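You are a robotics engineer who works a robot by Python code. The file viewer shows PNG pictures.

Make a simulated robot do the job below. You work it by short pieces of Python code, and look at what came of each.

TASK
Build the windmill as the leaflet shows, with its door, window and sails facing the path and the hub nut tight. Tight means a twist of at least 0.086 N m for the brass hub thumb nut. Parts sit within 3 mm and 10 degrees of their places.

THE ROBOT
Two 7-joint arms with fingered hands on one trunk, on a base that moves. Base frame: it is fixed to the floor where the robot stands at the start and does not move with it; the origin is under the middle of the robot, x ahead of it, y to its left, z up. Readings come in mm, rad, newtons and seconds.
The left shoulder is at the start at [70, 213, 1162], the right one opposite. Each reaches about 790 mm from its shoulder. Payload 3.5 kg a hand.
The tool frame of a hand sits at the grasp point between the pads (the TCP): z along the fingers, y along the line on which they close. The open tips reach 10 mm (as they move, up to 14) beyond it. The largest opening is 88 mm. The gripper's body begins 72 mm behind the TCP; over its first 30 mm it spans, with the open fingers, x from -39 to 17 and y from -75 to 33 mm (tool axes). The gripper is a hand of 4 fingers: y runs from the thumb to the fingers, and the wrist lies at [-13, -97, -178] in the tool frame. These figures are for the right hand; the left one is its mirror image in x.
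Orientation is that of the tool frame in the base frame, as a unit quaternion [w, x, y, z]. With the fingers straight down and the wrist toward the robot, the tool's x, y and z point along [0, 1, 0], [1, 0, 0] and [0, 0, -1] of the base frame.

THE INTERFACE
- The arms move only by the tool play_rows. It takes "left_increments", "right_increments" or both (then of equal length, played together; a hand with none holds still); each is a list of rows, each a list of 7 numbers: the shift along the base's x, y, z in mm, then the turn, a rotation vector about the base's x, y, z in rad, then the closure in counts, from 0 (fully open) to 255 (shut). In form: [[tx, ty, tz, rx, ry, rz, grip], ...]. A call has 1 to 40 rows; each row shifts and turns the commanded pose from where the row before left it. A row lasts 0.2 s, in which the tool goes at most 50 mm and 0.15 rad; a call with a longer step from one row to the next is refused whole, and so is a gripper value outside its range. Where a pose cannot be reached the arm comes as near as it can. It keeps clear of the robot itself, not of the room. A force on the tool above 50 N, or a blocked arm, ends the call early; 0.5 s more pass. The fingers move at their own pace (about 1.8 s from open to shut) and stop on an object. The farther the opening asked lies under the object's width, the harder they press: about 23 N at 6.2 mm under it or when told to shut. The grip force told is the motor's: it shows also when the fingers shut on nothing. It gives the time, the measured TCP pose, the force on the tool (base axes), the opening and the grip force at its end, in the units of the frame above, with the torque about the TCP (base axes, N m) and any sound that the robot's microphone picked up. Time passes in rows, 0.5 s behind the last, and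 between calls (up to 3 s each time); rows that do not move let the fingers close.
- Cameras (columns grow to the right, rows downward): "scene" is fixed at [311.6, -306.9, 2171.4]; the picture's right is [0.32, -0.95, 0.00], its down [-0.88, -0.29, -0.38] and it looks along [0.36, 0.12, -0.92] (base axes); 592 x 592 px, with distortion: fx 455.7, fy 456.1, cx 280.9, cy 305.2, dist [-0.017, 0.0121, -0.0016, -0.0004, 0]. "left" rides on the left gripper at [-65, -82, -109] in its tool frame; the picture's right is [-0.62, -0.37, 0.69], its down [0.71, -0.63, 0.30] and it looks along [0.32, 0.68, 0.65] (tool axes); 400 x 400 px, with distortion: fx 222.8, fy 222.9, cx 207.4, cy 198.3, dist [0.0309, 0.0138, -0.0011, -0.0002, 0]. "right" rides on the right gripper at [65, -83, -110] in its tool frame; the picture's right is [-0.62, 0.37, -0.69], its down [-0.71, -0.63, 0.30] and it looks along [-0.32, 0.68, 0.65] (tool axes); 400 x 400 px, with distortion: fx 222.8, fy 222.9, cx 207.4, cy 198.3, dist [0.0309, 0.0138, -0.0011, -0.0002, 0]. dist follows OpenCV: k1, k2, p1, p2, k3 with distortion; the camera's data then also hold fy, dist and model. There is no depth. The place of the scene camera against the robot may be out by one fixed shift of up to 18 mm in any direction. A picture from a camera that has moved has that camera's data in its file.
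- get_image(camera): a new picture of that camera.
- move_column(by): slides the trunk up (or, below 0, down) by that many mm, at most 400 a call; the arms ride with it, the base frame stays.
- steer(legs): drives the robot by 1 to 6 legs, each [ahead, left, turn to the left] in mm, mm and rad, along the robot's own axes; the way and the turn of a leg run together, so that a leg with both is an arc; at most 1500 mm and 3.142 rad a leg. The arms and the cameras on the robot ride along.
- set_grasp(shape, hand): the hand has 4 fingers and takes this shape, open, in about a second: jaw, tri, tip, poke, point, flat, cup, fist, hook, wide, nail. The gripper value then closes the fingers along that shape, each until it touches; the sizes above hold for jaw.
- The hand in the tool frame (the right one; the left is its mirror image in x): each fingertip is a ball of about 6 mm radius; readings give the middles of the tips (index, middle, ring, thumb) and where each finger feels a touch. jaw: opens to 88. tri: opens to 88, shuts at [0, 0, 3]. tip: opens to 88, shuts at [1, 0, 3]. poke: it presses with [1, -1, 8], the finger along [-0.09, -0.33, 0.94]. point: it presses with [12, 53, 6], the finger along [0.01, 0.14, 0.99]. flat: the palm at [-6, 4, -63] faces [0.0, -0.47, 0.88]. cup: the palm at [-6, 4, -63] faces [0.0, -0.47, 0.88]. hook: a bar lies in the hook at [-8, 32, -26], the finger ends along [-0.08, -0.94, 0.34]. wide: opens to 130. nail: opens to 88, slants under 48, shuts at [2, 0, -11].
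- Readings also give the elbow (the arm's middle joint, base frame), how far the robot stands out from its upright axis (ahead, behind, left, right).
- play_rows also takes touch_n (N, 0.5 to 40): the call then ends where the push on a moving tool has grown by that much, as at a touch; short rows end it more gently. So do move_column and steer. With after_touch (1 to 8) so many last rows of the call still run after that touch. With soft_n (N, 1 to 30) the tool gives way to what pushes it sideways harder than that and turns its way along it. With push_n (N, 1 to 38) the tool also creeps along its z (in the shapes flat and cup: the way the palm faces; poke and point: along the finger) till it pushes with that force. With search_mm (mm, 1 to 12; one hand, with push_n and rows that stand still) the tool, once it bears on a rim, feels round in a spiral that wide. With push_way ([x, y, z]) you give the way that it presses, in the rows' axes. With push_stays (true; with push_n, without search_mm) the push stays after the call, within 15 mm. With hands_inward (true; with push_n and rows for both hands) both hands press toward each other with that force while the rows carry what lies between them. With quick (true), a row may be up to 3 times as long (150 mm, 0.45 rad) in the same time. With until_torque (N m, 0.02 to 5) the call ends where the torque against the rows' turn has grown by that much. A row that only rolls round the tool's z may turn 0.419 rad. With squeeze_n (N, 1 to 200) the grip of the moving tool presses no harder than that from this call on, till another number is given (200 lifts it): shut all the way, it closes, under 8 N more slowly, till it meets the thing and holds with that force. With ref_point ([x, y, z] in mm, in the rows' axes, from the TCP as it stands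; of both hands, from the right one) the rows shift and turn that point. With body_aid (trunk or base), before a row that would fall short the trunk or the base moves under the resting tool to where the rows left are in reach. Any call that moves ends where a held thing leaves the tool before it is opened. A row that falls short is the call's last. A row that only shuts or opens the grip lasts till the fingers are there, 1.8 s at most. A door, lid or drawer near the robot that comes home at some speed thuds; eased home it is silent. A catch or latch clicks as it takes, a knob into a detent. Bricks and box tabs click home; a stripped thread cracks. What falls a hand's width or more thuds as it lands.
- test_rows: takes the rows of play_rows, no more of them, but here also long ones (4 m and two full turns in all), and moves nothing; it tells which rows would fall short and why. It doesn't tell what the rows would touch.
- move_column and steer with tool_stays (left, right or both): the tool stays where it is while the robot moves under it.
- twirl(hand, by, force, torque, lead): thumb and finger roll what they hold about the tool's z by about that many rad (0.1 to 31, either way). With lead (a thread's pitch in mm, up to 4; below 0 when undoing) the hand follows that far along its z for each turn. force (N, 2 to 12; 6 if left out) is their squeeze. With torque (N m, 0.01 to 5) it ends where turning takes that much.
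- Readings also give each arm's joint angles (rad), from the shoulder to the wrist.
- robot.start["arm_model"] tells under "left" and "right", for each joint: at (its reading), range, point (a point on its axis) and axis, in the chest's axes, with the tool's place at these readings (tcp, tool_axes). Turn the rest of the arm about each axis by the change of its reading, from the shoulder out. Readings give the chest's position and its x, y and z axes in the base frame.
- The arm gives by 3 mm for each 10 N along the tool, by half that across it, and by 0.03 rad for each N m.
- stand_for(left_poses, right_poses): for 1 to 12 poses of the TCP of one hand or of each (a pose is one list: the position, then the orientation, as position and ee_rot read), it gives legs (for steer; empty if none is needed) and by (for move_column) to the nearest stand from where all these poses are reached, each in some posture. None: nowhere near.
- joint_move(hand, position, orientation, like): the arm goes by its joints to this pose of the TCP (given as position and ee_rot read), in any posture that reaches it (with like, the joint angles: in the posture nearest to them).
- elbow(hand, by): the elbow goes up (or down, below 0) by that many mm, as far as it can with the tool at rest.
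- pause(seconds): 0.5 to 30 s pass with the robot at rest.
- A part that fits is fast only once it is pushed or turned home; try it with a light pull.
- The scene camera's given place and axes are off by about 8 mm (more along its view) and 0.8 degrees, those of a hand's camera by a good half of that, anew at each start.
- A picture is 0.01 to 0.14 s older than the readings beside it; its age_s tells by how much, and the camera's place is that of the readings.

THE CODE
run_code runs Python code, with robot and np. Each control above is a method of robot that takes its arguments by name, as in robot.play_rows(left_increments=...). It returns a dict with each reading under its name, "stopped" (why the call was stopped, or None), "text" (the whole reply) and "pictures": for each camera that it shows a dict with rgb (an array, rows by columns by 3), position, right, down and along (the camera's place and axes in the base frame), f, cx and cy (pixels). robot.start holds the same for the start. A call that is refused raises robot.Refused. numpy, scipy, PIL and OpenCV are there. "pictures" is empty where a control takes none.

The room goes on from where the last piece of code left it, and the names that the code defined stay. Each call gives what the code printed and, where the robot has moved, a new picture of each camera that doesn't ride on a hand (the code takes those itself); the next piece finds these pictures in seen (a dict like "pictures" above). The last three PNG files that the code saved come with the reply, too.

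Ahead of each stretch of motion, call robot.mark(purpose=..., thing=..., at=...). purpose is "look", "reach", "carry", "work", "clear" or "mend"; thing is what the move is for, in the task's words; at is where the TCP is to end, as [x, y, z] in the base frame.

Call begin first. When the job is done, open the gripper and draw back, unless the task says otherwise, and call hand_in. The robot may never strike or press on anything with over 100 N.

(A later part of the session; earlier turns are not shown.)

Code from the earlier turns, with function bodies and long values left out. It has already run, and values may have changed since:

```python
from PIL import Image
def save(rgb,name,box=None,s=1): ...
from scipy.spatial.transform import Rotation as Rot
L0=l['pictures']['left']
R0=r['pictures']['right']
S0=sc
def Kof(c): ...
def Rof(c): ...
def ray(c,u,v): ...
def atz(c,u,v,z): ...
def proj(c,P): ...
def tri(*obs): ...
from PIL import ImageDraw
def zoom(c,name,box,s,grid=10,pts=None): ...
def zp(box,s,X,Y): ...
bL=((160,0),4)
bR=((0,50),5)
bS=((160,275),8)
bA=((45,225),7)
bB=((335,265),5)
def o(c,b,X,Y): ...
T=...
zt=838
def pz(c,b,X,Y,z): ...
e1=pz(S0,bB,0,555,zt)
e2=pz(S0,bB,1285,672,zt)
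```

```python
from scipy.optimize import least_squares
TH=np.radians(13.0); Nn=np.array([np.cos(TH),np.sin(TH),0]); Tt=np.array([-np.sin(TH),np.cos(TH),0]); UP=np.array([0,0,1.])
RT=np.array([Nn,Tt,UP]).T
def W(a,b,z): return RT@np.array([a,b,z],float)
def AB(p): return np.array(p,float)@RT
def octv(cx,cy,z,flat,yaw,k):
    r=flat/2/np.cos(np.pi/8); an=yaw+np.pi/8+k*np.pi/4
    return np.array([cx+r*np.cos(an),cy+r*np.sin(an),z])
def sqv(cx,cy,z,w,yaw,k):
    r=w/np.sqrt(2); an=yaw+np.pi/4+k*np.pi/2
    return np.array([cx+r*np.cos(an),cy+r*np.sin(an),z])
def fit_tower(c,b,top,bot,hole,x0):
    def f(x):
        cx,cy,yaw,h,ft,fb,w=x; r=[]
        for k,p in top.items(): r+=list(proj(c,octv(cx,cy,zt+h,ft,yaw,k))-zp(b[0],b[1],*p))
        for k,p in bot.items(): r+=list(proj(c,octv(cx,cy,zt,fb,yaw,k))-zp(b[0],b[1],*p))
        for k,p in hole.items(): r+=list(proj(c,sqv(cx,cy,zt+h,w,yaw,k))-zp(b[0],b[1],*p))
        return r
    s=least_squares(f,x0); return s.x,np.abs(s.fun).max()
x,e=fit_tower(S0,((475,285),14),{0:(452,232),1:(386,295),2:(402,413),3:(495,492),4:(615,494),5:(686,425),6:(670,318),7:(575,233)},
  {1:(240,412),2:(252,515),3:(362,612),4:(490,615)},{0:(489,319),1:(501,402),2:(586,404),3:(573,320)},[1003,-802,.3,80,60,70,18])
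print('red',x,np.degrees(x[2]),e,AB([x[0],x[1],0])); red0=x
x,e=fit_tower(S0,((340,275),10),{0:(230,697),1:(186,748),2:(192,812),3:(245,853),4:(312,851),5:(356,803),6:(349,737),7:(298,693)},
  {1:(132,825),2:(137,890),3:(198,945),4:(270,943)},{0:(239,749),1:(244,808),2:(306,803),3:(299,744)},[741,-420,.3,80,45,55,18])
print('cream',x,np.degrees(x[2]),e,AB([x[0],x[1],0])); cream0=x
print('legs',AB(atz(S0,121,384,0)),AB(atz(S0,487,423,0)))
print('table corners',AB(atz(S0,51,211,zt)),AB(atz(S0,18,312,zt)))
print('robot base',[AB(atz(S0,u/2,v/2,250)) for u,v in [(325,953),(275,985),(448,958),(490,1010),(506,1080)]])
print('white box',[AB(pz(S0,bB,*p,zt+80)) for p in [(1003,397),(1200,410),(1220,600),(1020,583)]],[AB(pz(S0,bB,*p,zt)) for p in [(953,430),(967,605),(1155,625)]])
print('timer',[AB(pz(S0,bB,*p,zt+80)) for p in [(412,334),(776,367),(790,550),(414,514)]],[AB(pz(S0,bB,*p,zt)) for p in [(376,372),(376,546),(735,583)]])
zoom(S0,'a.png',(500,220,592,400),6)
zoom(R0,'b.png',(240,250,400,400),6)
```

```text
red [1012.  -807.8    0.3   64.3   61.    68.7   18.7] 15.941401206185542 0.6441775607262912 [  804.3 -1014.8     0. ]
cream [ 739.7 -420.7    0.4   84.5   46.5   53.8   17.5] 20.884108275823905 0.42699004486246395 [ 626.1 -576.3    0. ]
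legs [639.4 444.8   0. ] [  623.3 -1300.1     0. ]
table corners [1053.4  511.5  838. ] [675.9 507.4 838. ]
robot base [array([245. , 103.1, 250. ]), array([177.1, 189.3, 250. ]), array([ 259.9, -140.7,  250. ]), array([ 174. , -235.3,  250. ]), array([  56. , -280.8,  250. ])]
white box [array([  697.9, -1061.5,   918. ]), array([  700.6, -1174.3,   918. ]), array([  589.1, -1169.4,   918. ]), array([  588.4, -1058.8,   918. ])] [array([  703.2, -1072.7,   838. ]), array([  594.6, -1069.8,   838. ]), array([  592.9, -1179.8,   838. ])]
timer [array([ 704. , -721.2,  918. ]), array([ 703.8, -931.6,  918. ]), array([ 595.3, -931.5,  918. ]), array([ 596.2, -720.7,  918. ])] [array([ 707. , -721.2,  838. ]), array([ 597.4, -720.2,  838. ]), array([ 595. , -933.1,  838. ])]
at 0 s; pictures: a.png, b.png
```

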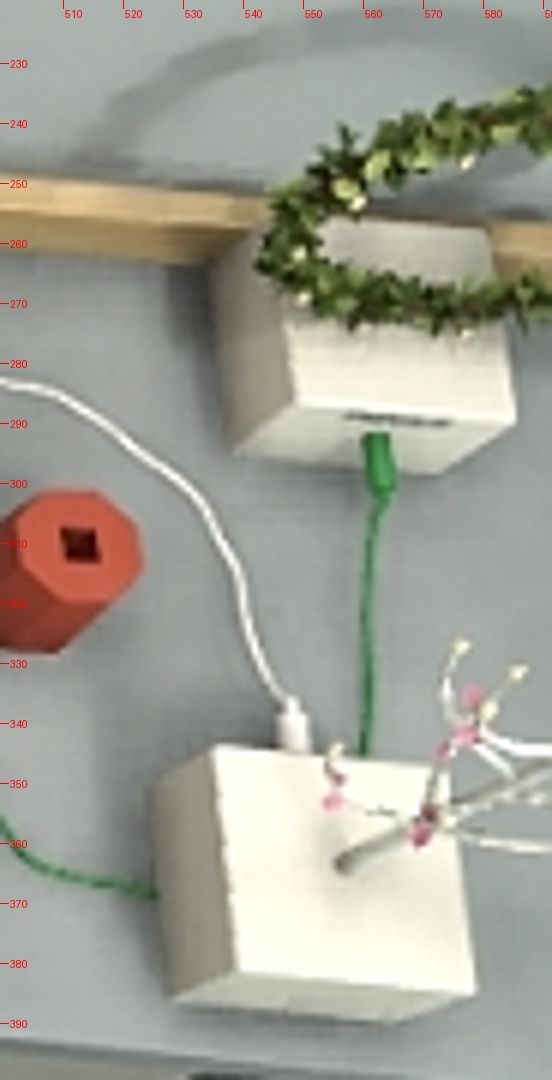

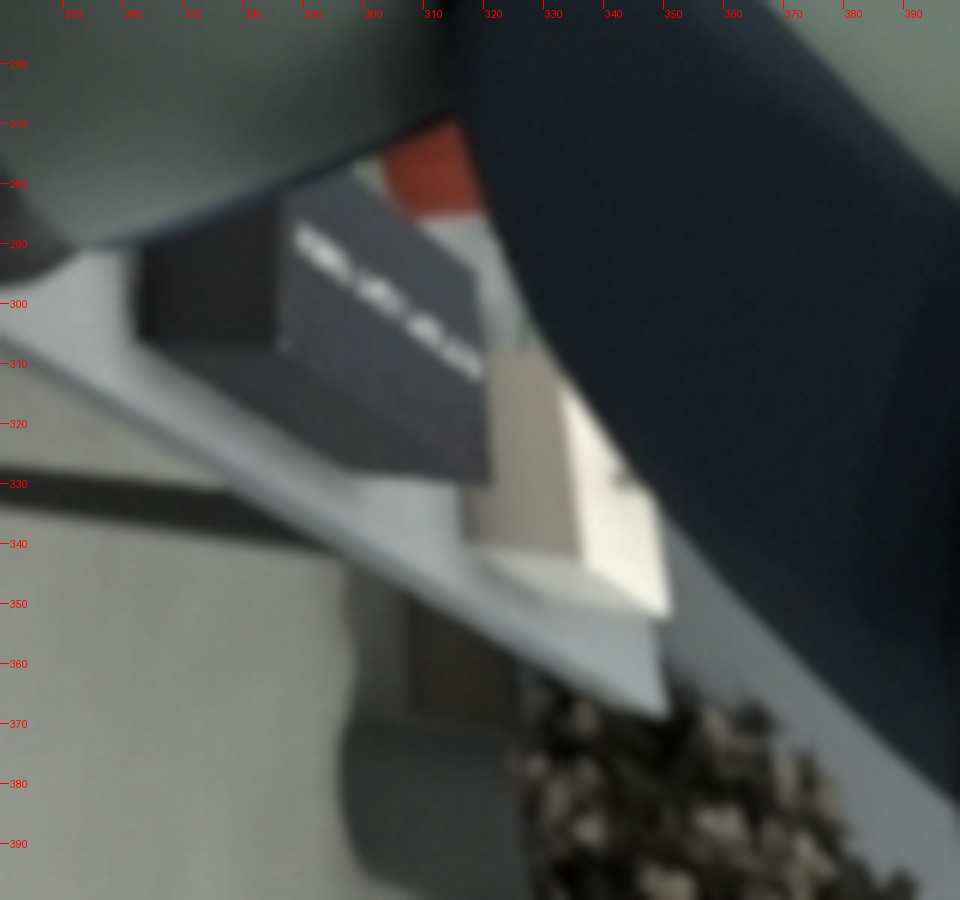

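```python
AM=robot.start['arm_model']
def fk(hand,q,full=False):
    m=AM[hand]; R=np.eye(3); t=np.zeros(3); pts=[];axs=[]
    for i in range(7):
        p=R@np.array(m['point'][i])+t; ax=R@np.array(m['axis'][i]); ax/=np.linalg.norm(ax); pts.append(p);axs.append(ax)
        Ri=Rot.from_rotvec(ax*(q[i]-m['at'][i])).as_matrix()
        R=Ri@R; t=Ri@(t-p)+p
    P=R@np.array(m['tcp'])+t; Q=R@np.array(m['tool_axes']).T
    return (P,Q,np.array(pts),np.array(axs)) if full else (P,Q)
def ik(hand,P,Q,q0,it=60):
    rg=np.array(AM[hand]['range']); lo=rg[:,0]+.05; hi=rg[:,1]-.05; q=np.clip(np.array(q0,float),lo,hi)
    for _ in range(it):
        p,Rr,pts,axs=fk(hand,q,True)
        e=np.r_[(P-p)/200,Rot.from_matrix(Q@Rr.T).as_rotvec()]
        if np.linalg.norm(e)<2e-3: return q,True
        J=np.vstack([np.cross(axs,p-pts).T/200,axs.T])
        act=np.ones(7)
        for _ in range(3):
            Ja=J*act; dq=Ja.T@np.linalg.solve(Ja@Ja.T+.003*np.eye(6),e)
            bad=((q<=lo)&(dq<0))|((q>=hi)&(dq>0))
            if not (bad&(act>0)).any(): break
            act[bad]=0
        n=np.abs(dq).max(); q=np.clip(q+dq*min(1,.3/n),lo,hi)
    return q,False
def Rz(a): return Rot.from_rotvec([0,0,a]).as_matrix()
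RD=np.array([[0,1,0],[1,0,0],[0,0,-1.]]).T
def ori(psi,phi=0,hand='right',pitch=0):
    # psi: yaw (deg) of tool y; phi: tilt (deg) about tool y, index side up; pitch: about tool x, fingers swing to +y
    s=1 if hand=='right' else -1
    return Rz(np.radians(psi))@RD@Rot.from_rotvec([0,s*np.radians(phi),0]).as_matrix()@Rot.from_rotvec([-np.radians(pitch),0,0]).as_matrix()
print(ori(0,40)[:,2]*10,ori(0,40)[:,0]*10, ori(0,0,pitch=90)[:,2])
rng=np.random.default_rng(0)
def margin(hand,q):
    rg=np.array(AM[hand]['range']); return np.minimum(q-rg[:,0],rg[:,1]-q).min()
def ikall(hand,P,Q,n=6):
    rg=np.array(AM[hand]['range']); out=[]
    for k in range(n):
        q0=np.array(AM[hand]['at'])+(rng.normal(0,.7,7) if k else 0)
        q,ok=ik(hand,P,Q,q0,40)
        if ok: out.append(q)
    return out
import time; t0=time.time()
for phi in (0,38):
  for (x,y) in [(500,-213),(500,0),(480,-400),(560,-213)]:
    for dz in (-250,-100):
        s=''
        for psi in range(-180,181,15):
            s+='#' if ikall('right',np.array([x,y,dz]),ori(psi,phi),3) else '.'
            if psi%90==0: s+='|'
        print(phi,x,y,dz,s)
print(time.time()-t0)
```

```text
[ 0.   6.4 -7.7] [0.  7.7 6.4] [ 1.  0. -0.]
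0 500 -213 -250 #|######|######|######|######|
0 500 -213 -100 #|###.##|######|######|######|
0 500 0 -250 #|......|..####|######|######|
0 500 0 -100 .|......|..####|######|#####.|
0 480 -400 -250 #|######|######|######|######|
0 480 -400 -100 #|######|######|######|######|
0 560 -213 -250 .|######|######|######|####..|
0 560 -213 -100 .|..##.#|######|######|###...|
38 500 -213 -250 #|#.####|######|######|#...##|
38 500 -213 -100 .|#..###|######|######|.....#|
38 500 0 -250 .|......|.#####|######|......|
38 500 0 -100 .|......|######|######|......|
38 480 -400 -250 #|######|######|####..|...###|
38 480 -400 -100 #|######|######|####..|....##|
38 560 -213 -250 .|##.###|######|####..|......|
38 560 -213 -100 .|.#.###|######|####..|......|
24.24257755279541
at 0 s; pictures: none, as the robot has not moved
```

```python
st=dict(robot.start); PICS={}
def quatR(q): return Rot.from_quat([q[1],q[2],q[3],q[0]]).as_matrix()
def Rquat(R):
    q=Rot.from_matrix(R).as_quat(); return [float(q[3]),float(q[0]),float(q[1]),float(q[2])]
def pose(h,s=None):
    s=s or st; return np.array(s[h+'_position'],float),quatR(s[h+'_ee_rot'])
def upd(r,show=True,hands=('left','right')):
    st.update({k:v for k,v in r.items() if k not in('pictures',)})
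    if show: rep(hands)
    return r
def rep(hands=('left','right')):
    print('t',st['time'],'stopped:',st.get('stopped'),'| robot',st['robot x, y, heading'],AB(list(st['robot x, y, heading'][:2])+[0])[:2],'chest z',st['chest position'][2])
    for h in hands:
        p,R=pose(h); print(' ',h,'AB',AB(p),'F',AB(st[h+'_contact_force']),'T',st[h+'_wrist_torque'],'w',st[h+'_gripper_width'],'gf',st[h+'_grip_force'],'q',st[h+'_joint angles'])
    for k in st:
        if ('sound' in k or 'touch' in k or 'heard' in k) and k in st and st[k]: print('  ',k,st[k])
def snap(cam,name):
    c=dict(robot.get_image(camera=cam)['pictures'][cam]); c['cam']=cam
    if cam!='scene': c['tcp']=pose(cam); c['tips']=np.array(st[cam+'_fingertips'])
    PICS[name]=c; return c
for n,c,cam in (('L0',L0,'left'),('R0',R0,'right')):
    c['cam']=cam; c['tcp']=pose(cam); c['tips']=np.array(st[cam+'_fingertips']); PICS[n]=c
S0['cam']='scene'; PICS['S0']=S0
def leg_to(a,b,hd):
    x,y,h=st['robot x, y, heading']; w=TH+np.radians(hd)-h
    d=(Rz(-h)@(W(a,b,0)-np.array([x,y,0])))[:2]
    V=np.eye(2) if abs(w)<1e-4 else np.array([[np.sin(w),-(1-np.cos(w))],[1-np.cos(w),np.sin(w)]])/w
    v=np.linalg.solve(V,d); return [float(v[0]),float(v[1]),float(w)]
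leg=leg_to(265,-790,0); print(leg)
robot.mark(purpose='reach',thing='red lower tower',at=[float(v) for v in W(804,-1015,885)])
r=upd(robot.steer(legs=[leg])); print(r['text'])
snap('left','L1');snap('right','R1')
save(PICS['L1']['rgb'],'l.png',s=2);save(PICS['R1']['rgb'],'r.png',s=2)
```

```text
[352.0934619614841, -754.376930455578, 0.22489280275926285]
t 4.9 stopped: None | robot [432.9, -711.5, 0.233] [ 261.8 -790.6] chest z 1162.3
  left AB [ 728.9 -511.2 1192.4] F [ 0.6 -0.5 -0.4] T [-0.01, 0.01, -0.01] w 87.5 gf 0.1 q [2.908, 0.82, 0.796, 1.908, 1.203, -0.351, -0.599]
  right AB [ 762.8 -867.3 1165.9] F [ 1.  -0.  -0.5] T [0.0, 0.02, 0.0] w 87.3 gf 0.1 q [2.806, 0.195, 0.771, 1.831, 0.798, -0.405, -0.014]
time: 4.9
left_position: [825.2, -334.1, 1192.4]
left_ee_rot: [-0.001, 0.621, 0.784, -0.001]
left_contact_force: [0.7, -0.4, -0.4]
left_wrist_torque: [-0.01, 0.01, -0.01]
left_gripper_width: 87.5
left_grip_force: 0.1
left_shape: jaw
left_fingertips: [[-5.2, 49.4, 2.1], [9.0, 49.5, 3.0], [22.8, 50.0, 0.2], [0.3, -50.1, 1.5]]
left_joint angles: [2.908, 0.82, 0.796, 1.908, 1.203, -0.351, -0.599]
left_elbow: [474.6, -273.5, 1369.1]
right_position: [938.4, -673.5, 1165.9]
right_ee_rot: [0.0, 0.622, 0.783, -0.002]
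right_contact_force: [1.0, 0.2, -0.5]
right_wrist_torque: [0.0, 0.02, 0.0]
right_gripper_width: 87.3
right_grip_force: 0.1
right_shape: jaw
right_fingertips: [[5.0, 49.1, 2.3], [-9.0, 49.3, 2.9], [-23.0, 50.5, 0.1], [-0.2, -50.4, 1.0]]
right_joint angles: [2.806, 0.195, 0.771, 1.831, 0.798, -0.405, -0.014]
right_elbow: [672.7, -913.2, 1432.9]
trunk travel left (down, up): [-725.0, 115.0]
robot x, y, heading: [432.9, -711.5, 0.233]
stands out: [563.0, 265.0, 493.0, 315.0]
chest position: [436.8, -707.3, 1162.3]
chest axes: [[0.9738, 0.2276, -0.0028], [-0.2276, 0.9738, -0.0005], [0.0026, 0.0011, 1.0]]
at 5 s; pictures: scene, l.png, r.png
```

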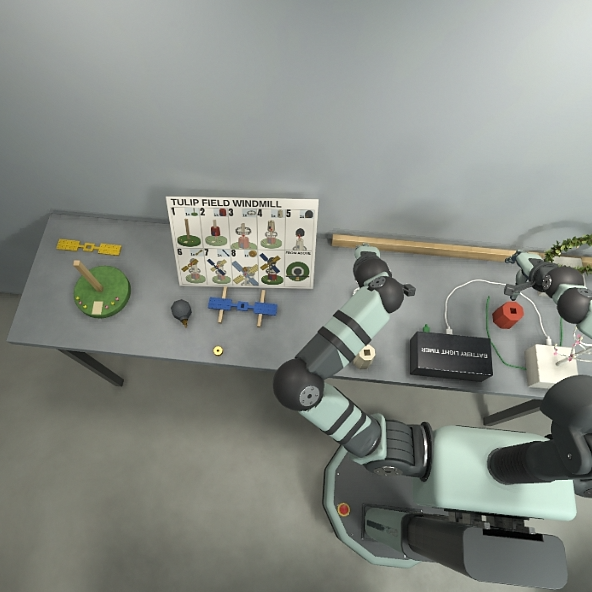

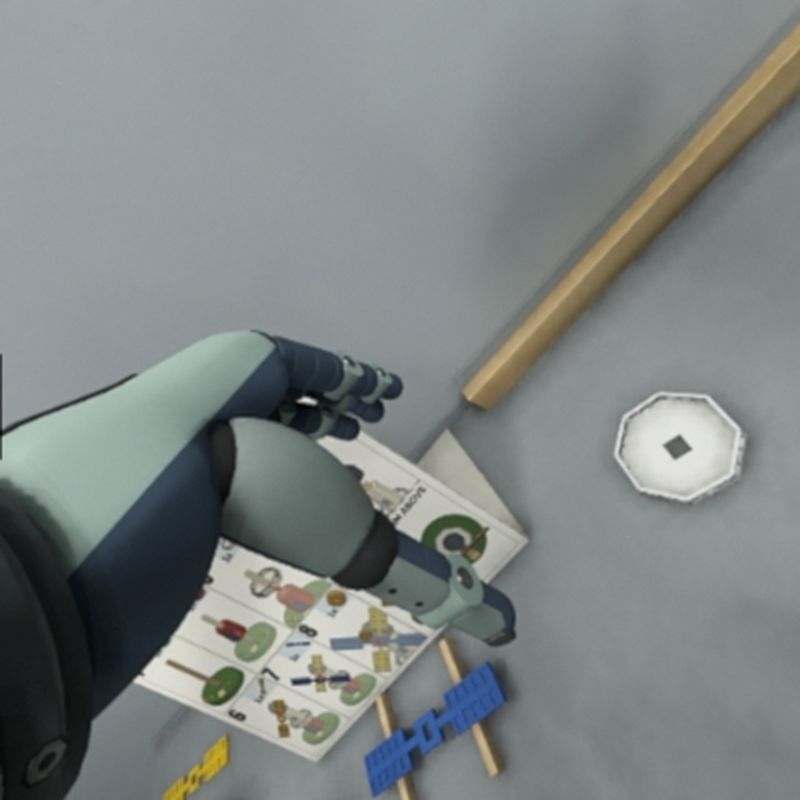

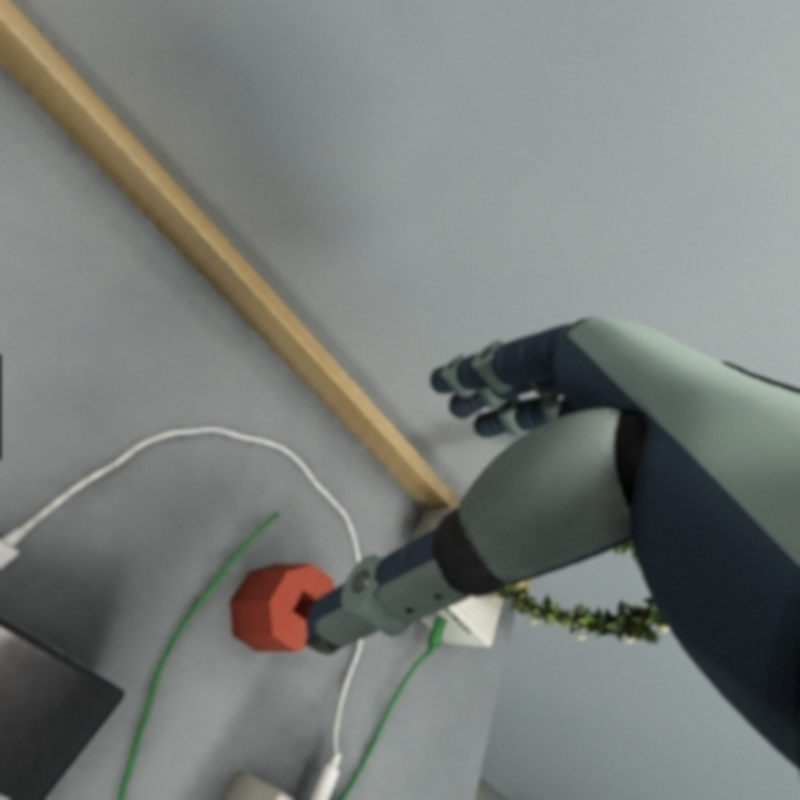

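```python
L1=PICS['L1'];R1=PICS['R1']; S1=dict(seen['scene']); S1['cam']='scene'; PICS['S1']=S1
zoom(L1,'a.png',(295,180,385,265),11)
zoom(R1,'b.png',(100,265,190,340),11)
zoom(L1,'c.png',(140,210,290,400),6)
```

```text
at 5 s; pictures: a.png, b.png, c.png
```

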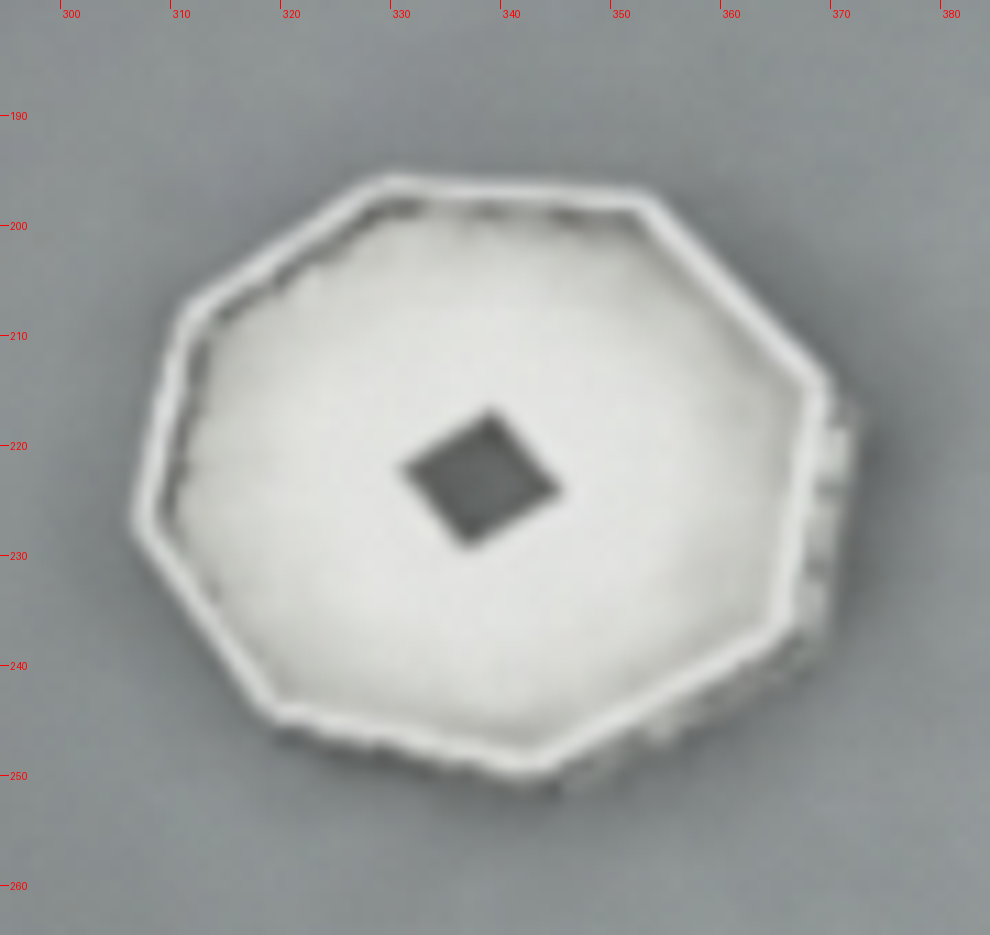

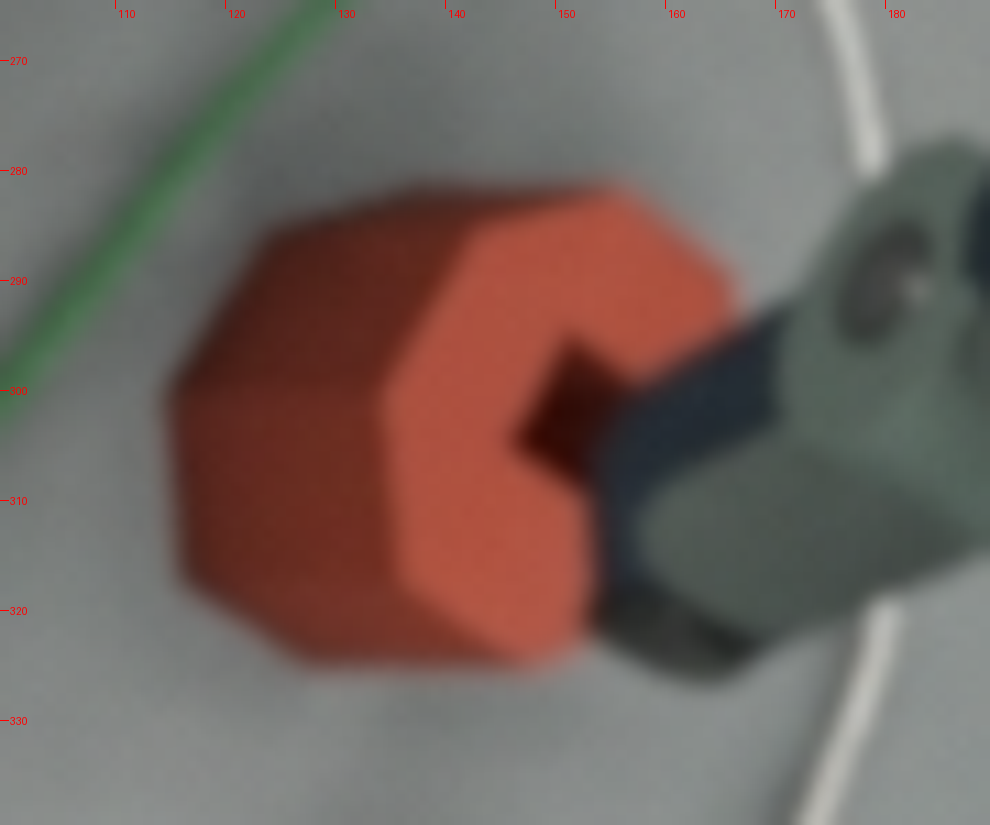

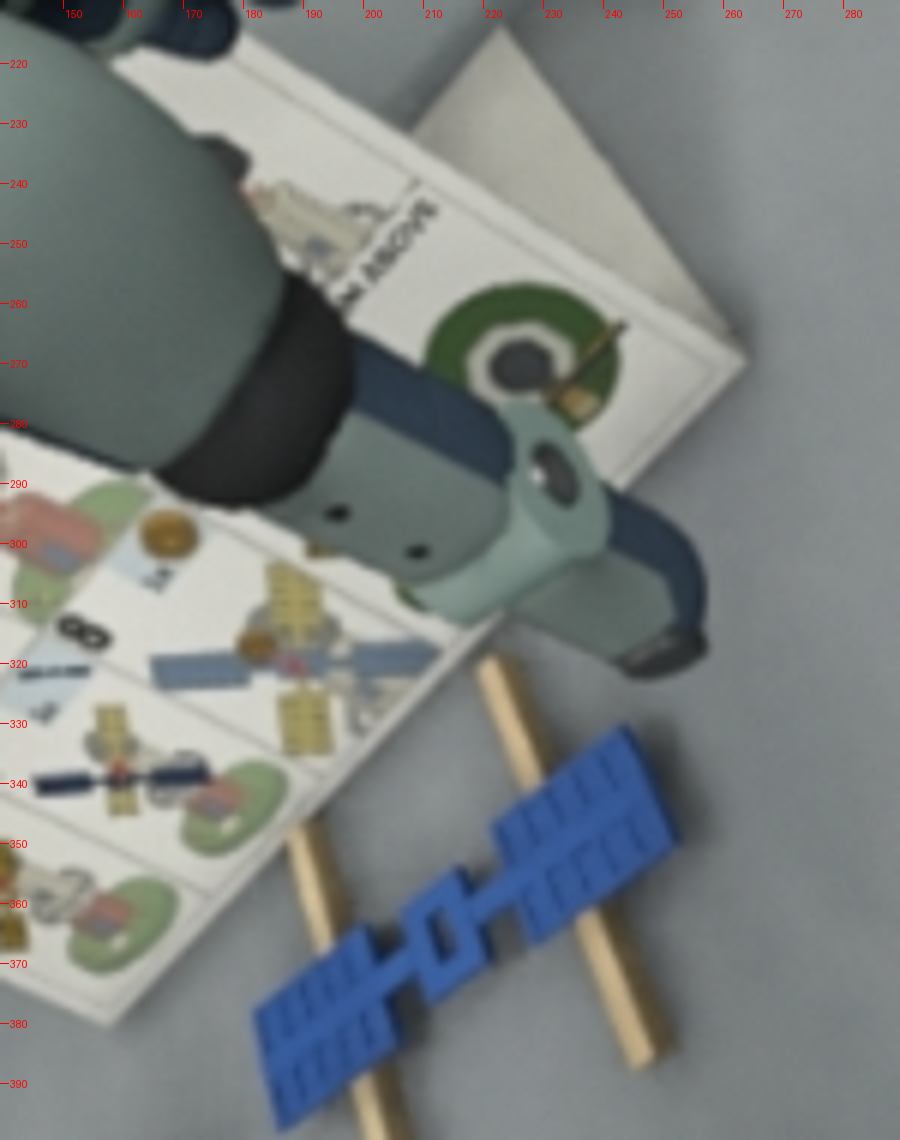

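```python
PAR={}; OBS=[]
def par(n,v,s=None):
    v=np.atleast_1d(np.array(v,float)); PAR[n]=dict(v=v.copy(),p=v.copy(),s=None if s is None else np.broadcast_to(np.array(s,float),v.shape).copy())
par('c_left',[0]*6,[.005]*3+[3]*3); par('c_right',[0]*6,[.005]*3+[3]*3); par('c_scene',[0]*6,[.009]*3+[12]*3)
par('zt',[838],[15])
def cam(n,V=None):
    c=PICS[n]; d=(V or {}).get('c_'+c['cam'],PAR['c_'+c['cam']]['v']); R=Rof(c); R2=R@Rot.from_rotvec(d[:3]).as_matrix()
    c2=dict(c); c2['position']=np.array(c['position'])+R@d[3:]; c2['right'],c2['down'],c2['along']=R2.T; return c2
def fproj(c,P):
    q=(P-c['position'])@np.array([c['right'],c['down'],c['along']]).T; x=q[...,0]/q[...,2]; y=q[...,1]/q[...,2]
    k1,k2,p1,p2,k3=c['dist']; r2=x*x+y*y; f=1+k1*r2+k2*r2*r2
    return np.stack([c['f']*(x*f+2*p1*x*y+p2*(r2+2*x*x))+c['cx'],c['fy']*(y*f+p1*(r2+2*y*y)+2*p2*x*y)+c['cy']],-1)
def ob(pic,fn,uv,sig=.6,tag=''): OBS.append((pic,fn,np.array(uv,float),sig,tag))
EXTRA=[]
def solve(verbose=True,show=None):
    names=list(PAR); sz=[len(PAR[n]['v']) for n in names]; ix=np.cumsum([0]+sz)
    def un(x): return {n:x[ix[i]:ix[i+1]] for i,n in enumerate(names)}
    pics=sorted({o[0] for o in OBS})
    def f(x):
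        V=un(x); C={p:cam(p,V) for p in pics}
        r=[(fproj(C[p],fn(V))-uv)/s for p,fn,uv,s,t in OBS]
        r+=[np.atleast_1d(e(V)) for e in EXTRA]
        r+=[(V[n]-PAR[n]['p'])/PAR[n]['s'] for n in names if PAR[n]['s'] is not None]
        return np.concatenate(r)
    x0=np.concatenate([PAR[n]['v'] for n in names])
    s=least_squares(f,x0,x_scale='jac',loss='soft_l1',f_scale=2,max_nfev=30)
    V=un(s.x); sd=un(np.sqrt(np.abs(np.diag(np.linalg.pinv(s.jac.T@s.jac)))))
    for n in names: PAR[n]['v']=V[n].copy(); PAR[n]['sd']=sd[n]
    if verbose:
        with np.printoptions(precision=3,suppress=True):
            for n in (show or names):
                if n.startswith('c_'): print(n,np.degrees(V[n][:3]),V[n][3:].round(1),'sd',np.degrees(sd[n][:3]).round(2),sd[n][3:].round(1))
                else: print(n,V[n].round(1),'sd',sd[n].round(1))
        res=s.fun[:2*len(OBS)].reshape(-1,2)
        print('rms',np.sqrt((res**2).mean()).round(2),'worst',[(OBS[i][0],OBS[i][4],(res[i]*OBS[i][3]).round(1).tolist()) for i in np.argsort(-np.linalg.norm(res,axis=1))[:5]])
def PV(n): return PAR[n]['v']
# all models in table coords (a,b), yaw in deg relative to the table
def OV(a,b,z,flat,yaw,k): return RT@octv(a,b,z,flat,np.radians(yaw),k)
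def SV(a,b,z,w,yaw,k): return RT@sqv(a,b,z,w,np.radians(yaw),k)
def tower_obs(pic,b,name,top={},bot={},hole={},sig=.6):
    d=name+'_d'
    for k,p in top.items(): ob(pic,lambda V,k=k:OV(V[name][0],V[name][1],V['zt'][0]+V[d][0],V[d][1],V[name][2],k),zp(*b,*p),sig,name+' top%d'%k)
    for k,p in bot.items(): ob(pic,lambda V,k=k:OV(V[name][0],V[name][1],V['zt'][0],V[d][2],V[name][2],k),zp(*b,*p),sig*1.3,name+' bot%d'%k)
    for k,p in hole.items(): ob(pic,lambda V,k=k:SV(V[name][0],V[name][1],V['zt'][0]+V[d][0],V[d][3],V[name][2],k),zp(*b,*p),sig,name+' hole%d'%k)
par('red',[804,-1015,3]); par('red_d',[64,61,69,18]); par('cream',[626,-576,8]); par('cream_d',[85,46,54,18])
tower_obs('S0',((475,285),14),'red',{0:(452,232),1:(386,295),2:(402,413),3:(495,492),4:(615,494),5:(686,425),6:(670,318),7:(575,233)},
  {1:(240,412),2:(252,515),3:(362,612),4:(490,615)},{0:(489,319),1:(501,402),2:(586,404),3:(573,320)},.4)
tower_obs('S0',((340,275),10),'cream',{0:(230,697),1:(186,748),2:(192,812),3:(245,853),4:(312,851),5:(356,803),6:(349,737),7:(298,693)},
  {1:(132,825),2:(137,890),3:(198,945),4:(270,943)},{0:(239,749),1:(244,808),2:(306,803),3:(299,744)},.4)
tower_obs('R1',((100,265),11),'red',{0:(622,182),1:(472,233),2:(382,388),3:(398,580),4:(532,678),7:(738,278)},{0:(420,185),1:(268,235),2:(165,398),3:(180,577),4:(302,666)},{0:(570,332),1:(508,440)})
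par('gal',[820,-587,-3]); par('gal_d',[18,94,5,18])  # rail height, rail centre flats, floor height, hole
def gal_obs(pic,b,top,hole,sig=.6):
    for k,p in top.items(): ob(pic,lambda V,k=k:OV(V['gal'][0],V['gal'][1],V['zt'][0]+V['gal_d'][0],V['gal_d'][1],V['gal'][2],k),zp(*b,*p),sig,'gal top%d'%k)
    for k,p in hole.items(): ob(pic,lambda V,k=k:SV(V['gal'][0],V['gal'][1],V['zt'][0]+V['gal_d'][2],V['gal_d'][3],V['gal'][2],k),zp(*b,*p),sig,'gal hole%d'%k)
PAR['gal_d']['s']=np.array([10,10,1.5,3.])
print([ (k,(fproj(cam('L1'),OV(820,-587,856,94,-3,k))-[295,180])*11) for k in range(8)],[ (k,(fproj(cam('L1'),SV(820,-587,843,18,-3,k))-[295,180])*11) for k in range(4)])
def overlay(n,name,box,s,lines=(),circles=(),pts=None,grid=10):
    c=cam(n); zoom(c,name,box,s,grid); im=Image.open(name); d=ImageDraw.Draw(im)
    T=lambda P:(fproj(c,np.array(P,float))-box[:2]+.5)*s
    for Ln in lines: d.line([tuple(p) for p in T(Ln)],fill=(255,0,255),width=1)
    for P,rad in circles:
        dd=P-c['position']; dd/=np.linalg.norm(dd); u=np.cross(dd,[.3,.2,1]);u/=np.linalg.norm(u);v=np.cross(dd,u)
        d.line([tuple(p) for p in T([P+rad*(u*np.cos(t)+v*np.sin(t)) for t in np.linspace(0,6.284,30)])],fill=(0,255,255))
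    if pts is not None:
        for i,p in enumerate(T(np.atleast_2d(pts))): d.ellipse([p[0]-2,p[1]-2,p[0]+2,p[1]+2],fill=(255,255,0)); d.text((p[0]+4,p[1]),str(i),fill=(255,255,0))
    im.save(name)
def tipsW(n): c=PICS[n]; return c['tcp'][0]+c['tips']@c['tcp'][1].T
overlay('R0','a.png',(130,150,300,345),6,circles=[(p,6) for p in tipsW('R0')])
overlay('L1','b.png',(120,150,290,345),6,circles=[(p,6) for p in tipsW('L1')])
```

```text
[(0, array([278.1, 185.1])), (1, array([253.7, 394.8])), (2, array([412.5, 564.7])), (3, array([697., 592.])), (4, array([938.9, 429.5])), (5, array([953.3, 177.8])), (6, array([741.2,  18. ])), (7, array([466.4,  32.4]))] [(0, array([508.7, 314.4])), (1, array([590.1, 390.4])), (2, array([688.7, 318.9])), (3, array([602.8, 243.7]))]
at 5 s; pictures: a.png, b.png
```

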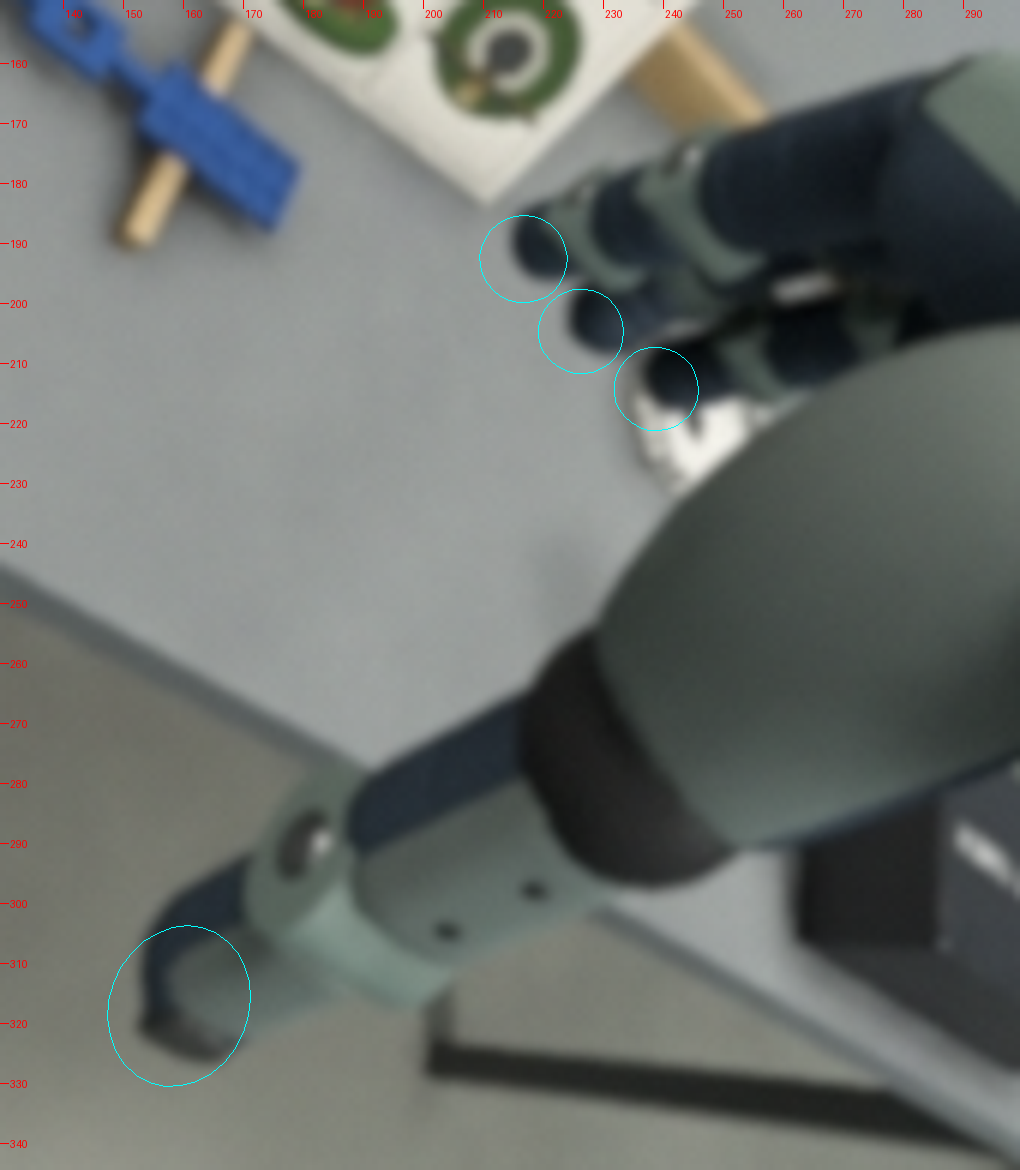

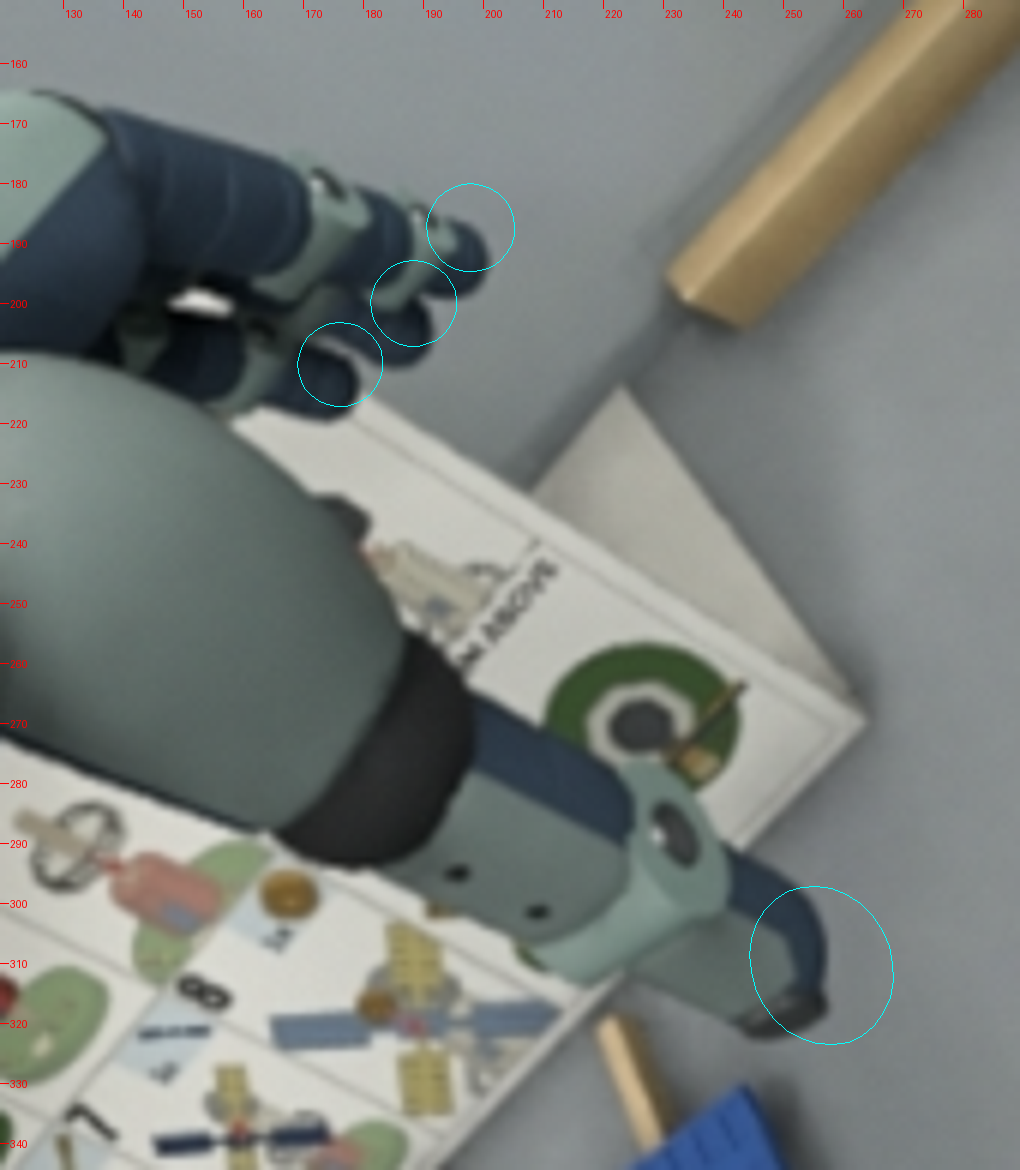

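```python
gal_obs('L1',((295,180),11),{0:(188,313),1:(143,524),2:(275,708),3:(530,765),4:(778,627),5:(818,385),6:(645,200),7:(385,182)},{0:(397,467),1:(467,554),2:(567,490),3:(494,403)})
gal_obs('S0',((340,275),10),{0:(245,97),1:(146,158),2:(125,272),3:(187,366),4:(318,387),5:(413,326),6:(436,215),7:(368,120)},{0:(249,228),1:(240,280),2:(295,290),3:(305,236)},.5)
def pt_obs(name,lst,z=None,sig=.7):
    if name not in PAR:
        p=tri(*[(cam(pic),)+zp(*b,X,Y) for pic,b,X,Y in lst])[0] if len(lst)>1 else atz(cam(lst[0][0]),*zp(*lst[0][1],*lst[0][2:]),840)
        par(name,AB(p),[300,300,300])
    for pic,b,X,Y in lst: ob(pic,lambda V:RT@V[name],zp(*b,X,Y),sig,name)
    if z is not None: EXTRA.append(lambda V:(V[name][2]-V['zt'][0]-z[0])/z[1])
bL1=((140,210),6)
for k,v in T.items():
    nm={id(L0):'L0',id(R0):'R0',id(S0):'S0'}
    if k=='post top': continue
    pt_obs(k,[(nm[id(c)],((0,0),1),u+.5,w+.5) for c,u,w in v])
pt_obs('bluehole',[('L1',bL1,447,935)]); pt_obs('blue far-left',[('L1',bL1,252,1015)]); pt_obs('blue near-left',[('L1',bL1,280,1133)])
pt_obs('blue far-right',[('L1',bL1,626,725)]); pt_obs('blue near-right',[('L1',bL1,680,842)]); pt_obs('leaf BL',[('L1',bL1,114,1026)]); pt_obs('leaf BR',[('L1',bL1,749,360)])
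for a_,b_ in [('path FL','path FR'),('path FL','path NL'),('path FL','path NR'),('blue far-left','blue near-left'),('blue far-left','blue far-right'),('blue far-left','blue near-right'),('blue far-left','bluehole'),('leaf BL','leaf BR'),('leaf TL','leaf TR'),('tulipR','tulipL')]:
    EXTRA.append(lambda V,a_=a_,b_=b_:(V[a_][2]-V[b_][2])/.7)
for n_ in ('yel far-right','yel near-right'): EXTRA.append(lambda V,n_=n_:(V[n_][2]-V['zt'][0]-4)/2)
EXTRA.append(lambda V:(V['leaf BL'][2]-V['zt'][0]-3)/3)
# hand features (mirror images of each other)
bRh=((130,150),6); bLh=((120,150),6)
feat={'idx':([5,49,2],(548,243),(452,260),2.),'mid':([-9,49.4,3],(606,319),(396,331),2.),'ring':([-23,50.3,0],(680,376),(323,385),2.),
 'scr1':([5,-52,-22],(446,932),(538,912),None),'scr2':([5,-50,-30],(534,891),(457,873),None),'nail':([0,-53,3],(138,1027),(828,1003),None)}
for k,(p,uR,uL,s) in feat.items():
    par('f_'+k,p,s or 15)
    ob('R0',lambda V,k=k:PICS['R0']['tcp'][0]+PICS['R0']['tcp'][1]@V['f_'+k],zp(*bRh,*uR),.7,k)
    ob('L1',lambda V,k=k:PICS['L1']['tcp'][0]+PICS['L1']['tcp'][1]@(V['f_'+k]*[-1,1,1]),zp(*bLh,*uL),.7,k)
t0=time.time(); solve(); print(time.time()-t0)
```

```text
c_left [0.071 0.03  0.001] [ 3.5 -4.3 -8.3] sd [0.13 0.18 0.08] [1.1 1.1 2.2]
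c_right [ 0.236 -0.324 -0.436] [-2.4  2.2  1.3] sd [0.19 0.19 0.18] [1.2 1.2 2.1]
c_scene [ 0.073 -0.365 -0.263] [-6.7 10.4  2.7] sd [0.31 0.2  0.08] [5.4 7.5 2.8]
zt [859.5] sd [2.9]
red [ 786.4 -984.5    2.9] sd [2.  1.6 0.5]
red_d [64.7 59.3 64.6 17.4] sd [1.2 0.6 1.1 0.7]
cream [ 610.8 -558.2    8.1] sd [2.2 1.3 0.8]
cream_d [83.  45.5 52.8 17.1] sd [3.4 0.8 1.9 0.8]
gal [ 802.4 -565.1   -7.9] sd [2.1 0.9 0.4]
gal_d [18.6 90.   5.  17.7] sd [1.9 0.7 1.4 0.6]
bluehole [ 739.3 -185.7  878. ] sd [2.1 1.3 1.9]
blue far-left [757.7 -81.  878. ] sd [2.2 1.3 1.8]
blue near-left [722.2 -81.7 878. ] sd [2.2 1.3 1.9]
blue far-right [ 755.2 -291.1  878.1] sd [2.1 1.4 1.8]
blue near-right [ 720.5 -290.3  877.6] sd [2.1 1.3 1.8]
dowel1 near [ 679.5 -122.6  873.7] sd [2.6 1.4 3.2]
axle tip [654.7 -26.8 871.9] sd [2.6 1.2 3.5]
leaf BL [792.2  22.  864.8] sd [2.3 1.4 2.2]
leaf BR [ 825.  -395.1  864.8] sd [2.3 1.5 2.3]
leaf TL [ 941.6   34.7 1123.7] sd [3.3 1.5 2.5]
leaf TR [ 975.1 -383.8 1123.8] sd [3.1 1.9 2.6]
path FL [707.4 268.4 883.1] sd [4.3 2.6 5.8]
path FR [708.3 241.9 883.1] sd [4.3 2.4 5.8]
path NL [664.6 265.2 883.1] sd [4.  2.5 5.8]
path NR [666.3 238.8 883.1] sd [4.  2.3 5.8]
tulipR [716.2 193.9 898.4] sd [4.5 2.2 6. ]
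tulipL [706.1 315.4 898.4] sd [4.5 3.2 6.1]
yel far-right [915.9 240.3 862.8] sd [3.9 2.3 3.4]
yel near-right [880.8 241.  863.1] sd [3.6 2.2 3.4]
f_idx [ 5.8 49.3  2.1] sd [1.1 1.6 1.5]
f_mid [-8.6 49.7  2.9] sd [1.2 1.6 1.5]
f_ring [-22.3  50.8  -0.1] sd [1.3 1.6 1.4]
f_scr1 [  1.2 -45.9 -27.6] sd [ 8.5  5.2 10.6]
f_scr2 [  2.  -43.3 -36. ] sd [ 9.1  5.9 10.3]
f_nail [  1.4 -54.5   5.9] sd [ 6.6  3.4 11.4]
rms 0.48 worst [('S0', 'gal top2', [-0.2, -1.1]), ('S0', 'gal top3', [0.6, -0.8]), ('S0', 'axle tip', [1.0, 0.3]), ('R1', 'red top1', [0.5, -0.7]), ('S0', 'red bot2', [0.4, 0.6])]
17.306784629821777
at 5 s; pictures: none, as the robot has not moved
```

```python
from scipy.interpolate import PchipInterpolator
def O(psi,phi=0,hand='right',pitch=0): return RT@ori(psi,phi,hand,pitch)
GR={'left':0,'right':0}
def dense(start,wps,blend=.0):
    Ps=[start[0]]+[np.array(w[0],float) for w in wps]; Rs=[start[1]]
    for w in wps: Rs.append(Rs[-1] if w[1] is None else w[1])
    pts=[Ps[0]];rs=[Rot.from_matrix(Rs[0])]
    for i in range(len(wps)):
        rv=Rot.from_matrix(Rs[i+1]@Rs[i].T).as_rotvec(); n=int(max(np.linalg.norm(Ps[i+1]-Ps[i])/2,np.linalg.norm(rv)/.006,1))+1
        for k in range(1,n+1):
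            pts.append(Ps[i]+(Ps[i+1]-Ps[i])*k/n); rs.append(Rot.from_rotvec(rv*k/n)*Rot.from_matrix(Rs[i]))
    pts=np.array(pts); qs=np.array([r.as_quat() for r in rs])
    for i in range(1,len(qs)):
        if qs[i]@qs[i-1]<0: qs[i]*=-1
    w=int(blend/2)
    if w>0:
        p2=pts.copy();q2=qs.copy();N=len(pts)
        for i in range(N):
            k=min(w,i,N-1-i); p2[i]=pts[i-k:i+k+1].mean(0); q2[i]=qs[i-k:i+k+1].mean(0)
        pts,qs=p2,q2/np.linalg.norm(q2,axis=1)[:,None]
    return pts,Rot.from_quat(qs)
def plan(h,wps,v=42,w=.13,blend=30,n=None,grip=None,start=None,ease=True):
    pts,rs=dense(start or pose(h),wps,blend)
    dp=np.linalg.norm(np.diff(pts,axis=0),axis=1); dr=(rs[1:]*rs[:-1].inv()).magnitude()
    s=np.r_[0,np.cumsum(np.maximum(dp/v,dr/w)+1e-9)]; S=s[-1]
    n0=int(np.ceil(S+(1.4 if ease and S>.8 else 0))); n=max(n or 0,n0,1)
    wt=np.ones(n)
    if ease and n>=3: wt[0]=.5; wt[-1]=.35; wt[-2]=min(wt[-2],.8)
    u=np.r_[0,np.cumsum(wt)]/wt.sum()*S
    P=np.array([np.interp(u,s,pts[:,k]) for k in range(3)]).T
    from scipy.spatial.transform import Slerp
    Rr=Slerp(s,rs)(np.clip(u,0,S)); g=GR[h] if grip is None else grip
    return [[*map(float,P[i+1]-P[i]),*map(float,(Rr[i+1]*Rr[i].inv()).as_rotvec()),g] for i in range(n)]
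def play(hands=None,show=True,**kw):
    for h in ('left','right'):
        if kw.get(h) is not None: kw[h+'_increments']=kw.pop(h); GR[h]=kw[h+'_increments'][-1][6]
        else: kw.pop(h,None)
    hs=[h for h in ('left','right') if h+'_increments' in kw]
    for k in [k for k in st if 'sound' in k or 'touch' in k or 'heard' in k]: st.pop(k)
    r=upd(robot.play_rows(**kw),show,hs)
    extra=[ln for ln in r['text'].split('\n') if not any(ln.startswith(p) for p in ('time','left_position','right_position','left_ee','right_ee','left_contact','right_contact','left_wrist','right_wrist','left_grip','right_grip','left_shape','right_shape','left_fingertips','right_fingertips','left_joint','right_joint','left_elbow','right_elbow','trunk','robot x','stands','chest'))]
    if extra and show: print('  >>',extra)
    return r
def mk(p,t,at): robot.mark(purpose=p,thing=t,at=[float(x) for x in at])
H1=(W(825,-925,1085),O(-72,10))
rows=plan('right',[H1]); print(len(rows)); print(robot.test_rows(right_increments=rows)['text'])
def simcam(h,P,R):
    c0=cam('R0' if h=='right' else 'L0'); p0,Q0=c0['tcp']; c=dict(c0); D=R@Q0.T
    c['position']=P+D@(c0['position']-p0)
    for k in ('right','down','along'): c[k]=D@c0[k]
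    return c
c=simcam('right',*H1); print(AB(c['position']),fproj(c,W(816,-984,880)),fproj(c,W(786,-984,924)))
for nm,g in (('A',-42),('B',-132)):
    G=W(786,-984,900); Rg=O(g,38)
    rows=plan('right',[H1,(G-Rg[:,2]*40+UP*50,Rg),(G,Rg)]); print(nm,len(rows),robot.test_rows(right_increments=rows)['text'])
```

```text
12
every row is in reach
right fingertips at the last pose, as now bent (base frame): [[1040.0, -757.0, 1085.0], [1029.0, -765.0, 1082.0], [1017.0, -772.0, 1082.0], [985.0, -675.0, 1085.0]]
[ 842.7 -831.3 1202.7] [153.6 264.3] [179.4 275.5]
A 18 every row is in reach
right fingertips at the last pose, as now bent (base frame): [[1031.0, -803.0, 903.0], [1027.0, -813.0, 894.0], [1021.0, -824.0, 887.0], [943.0, -759.0, 900.0]]
B 22 right hand would fall short: row 18, 19 (row 18: the arm would meet the robot's body; short by 10.0 mm and 0.087 rad; another posture of the arm reaches the last pose; with body_aid the robot looks for a place from which the rows are in reach)
right fingertips at the last pose, as now bent (base frame): [[966.0, -829.0, 903.0], [957.0, -825.0, 894.0], [945.0, -819.0, 887.0], [1010.0, -740.0, 901.0]]
at 5 s; pictures: scene
```

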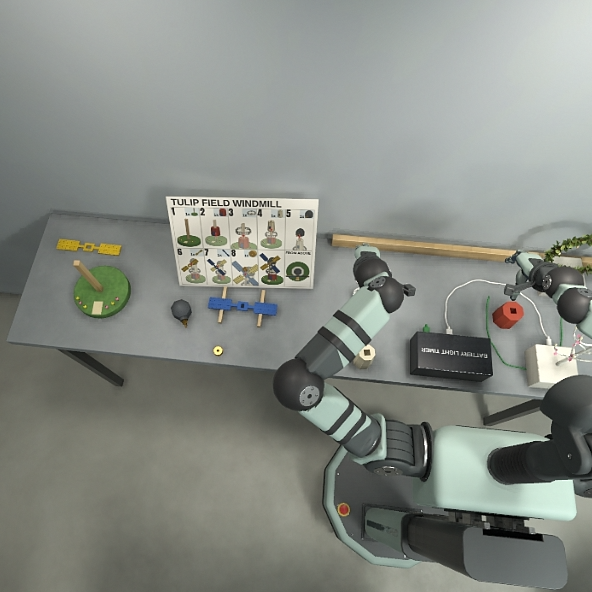

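```python
mk('reach','red lower tower',W(786,-984,900))
upd(robot.set_grasp(shape='tri',hand='right'),False); print(st['right_fingertips'])
play(right=plan('right',[H1]))
snap('right','R2'); save(PICS['R2']['rgb'],'r.png',s=2); zoom(PICS['R2'],'a.png',(120,220,230,320),9)
```

```text
[[6.7, 49.3, 1.7], [-7.1, 50.4, 3.2], [-21.5, -6.3, -42.7], [-0.2, -50.4, 1.0]]
t 9.2 stopped: None | robot [433.0, -711.5, 0.233] [ 261.8 -790.7] chest z 1162.2
  right AB [ 824.  -925.8 1083.8] F [-0.1 -1.  -0.4] T [0.02, 0.01, 0.0] w 85.8 gf 0.1 q [2.445, -0.155, 0.614, 1.417, 1.253, -0.546, 0.909]
  >> ["right joints allow a turn about the tool's z of: [0.349, -5.585]"]
at 9 s; pictures: scene, r.png, a.png
```

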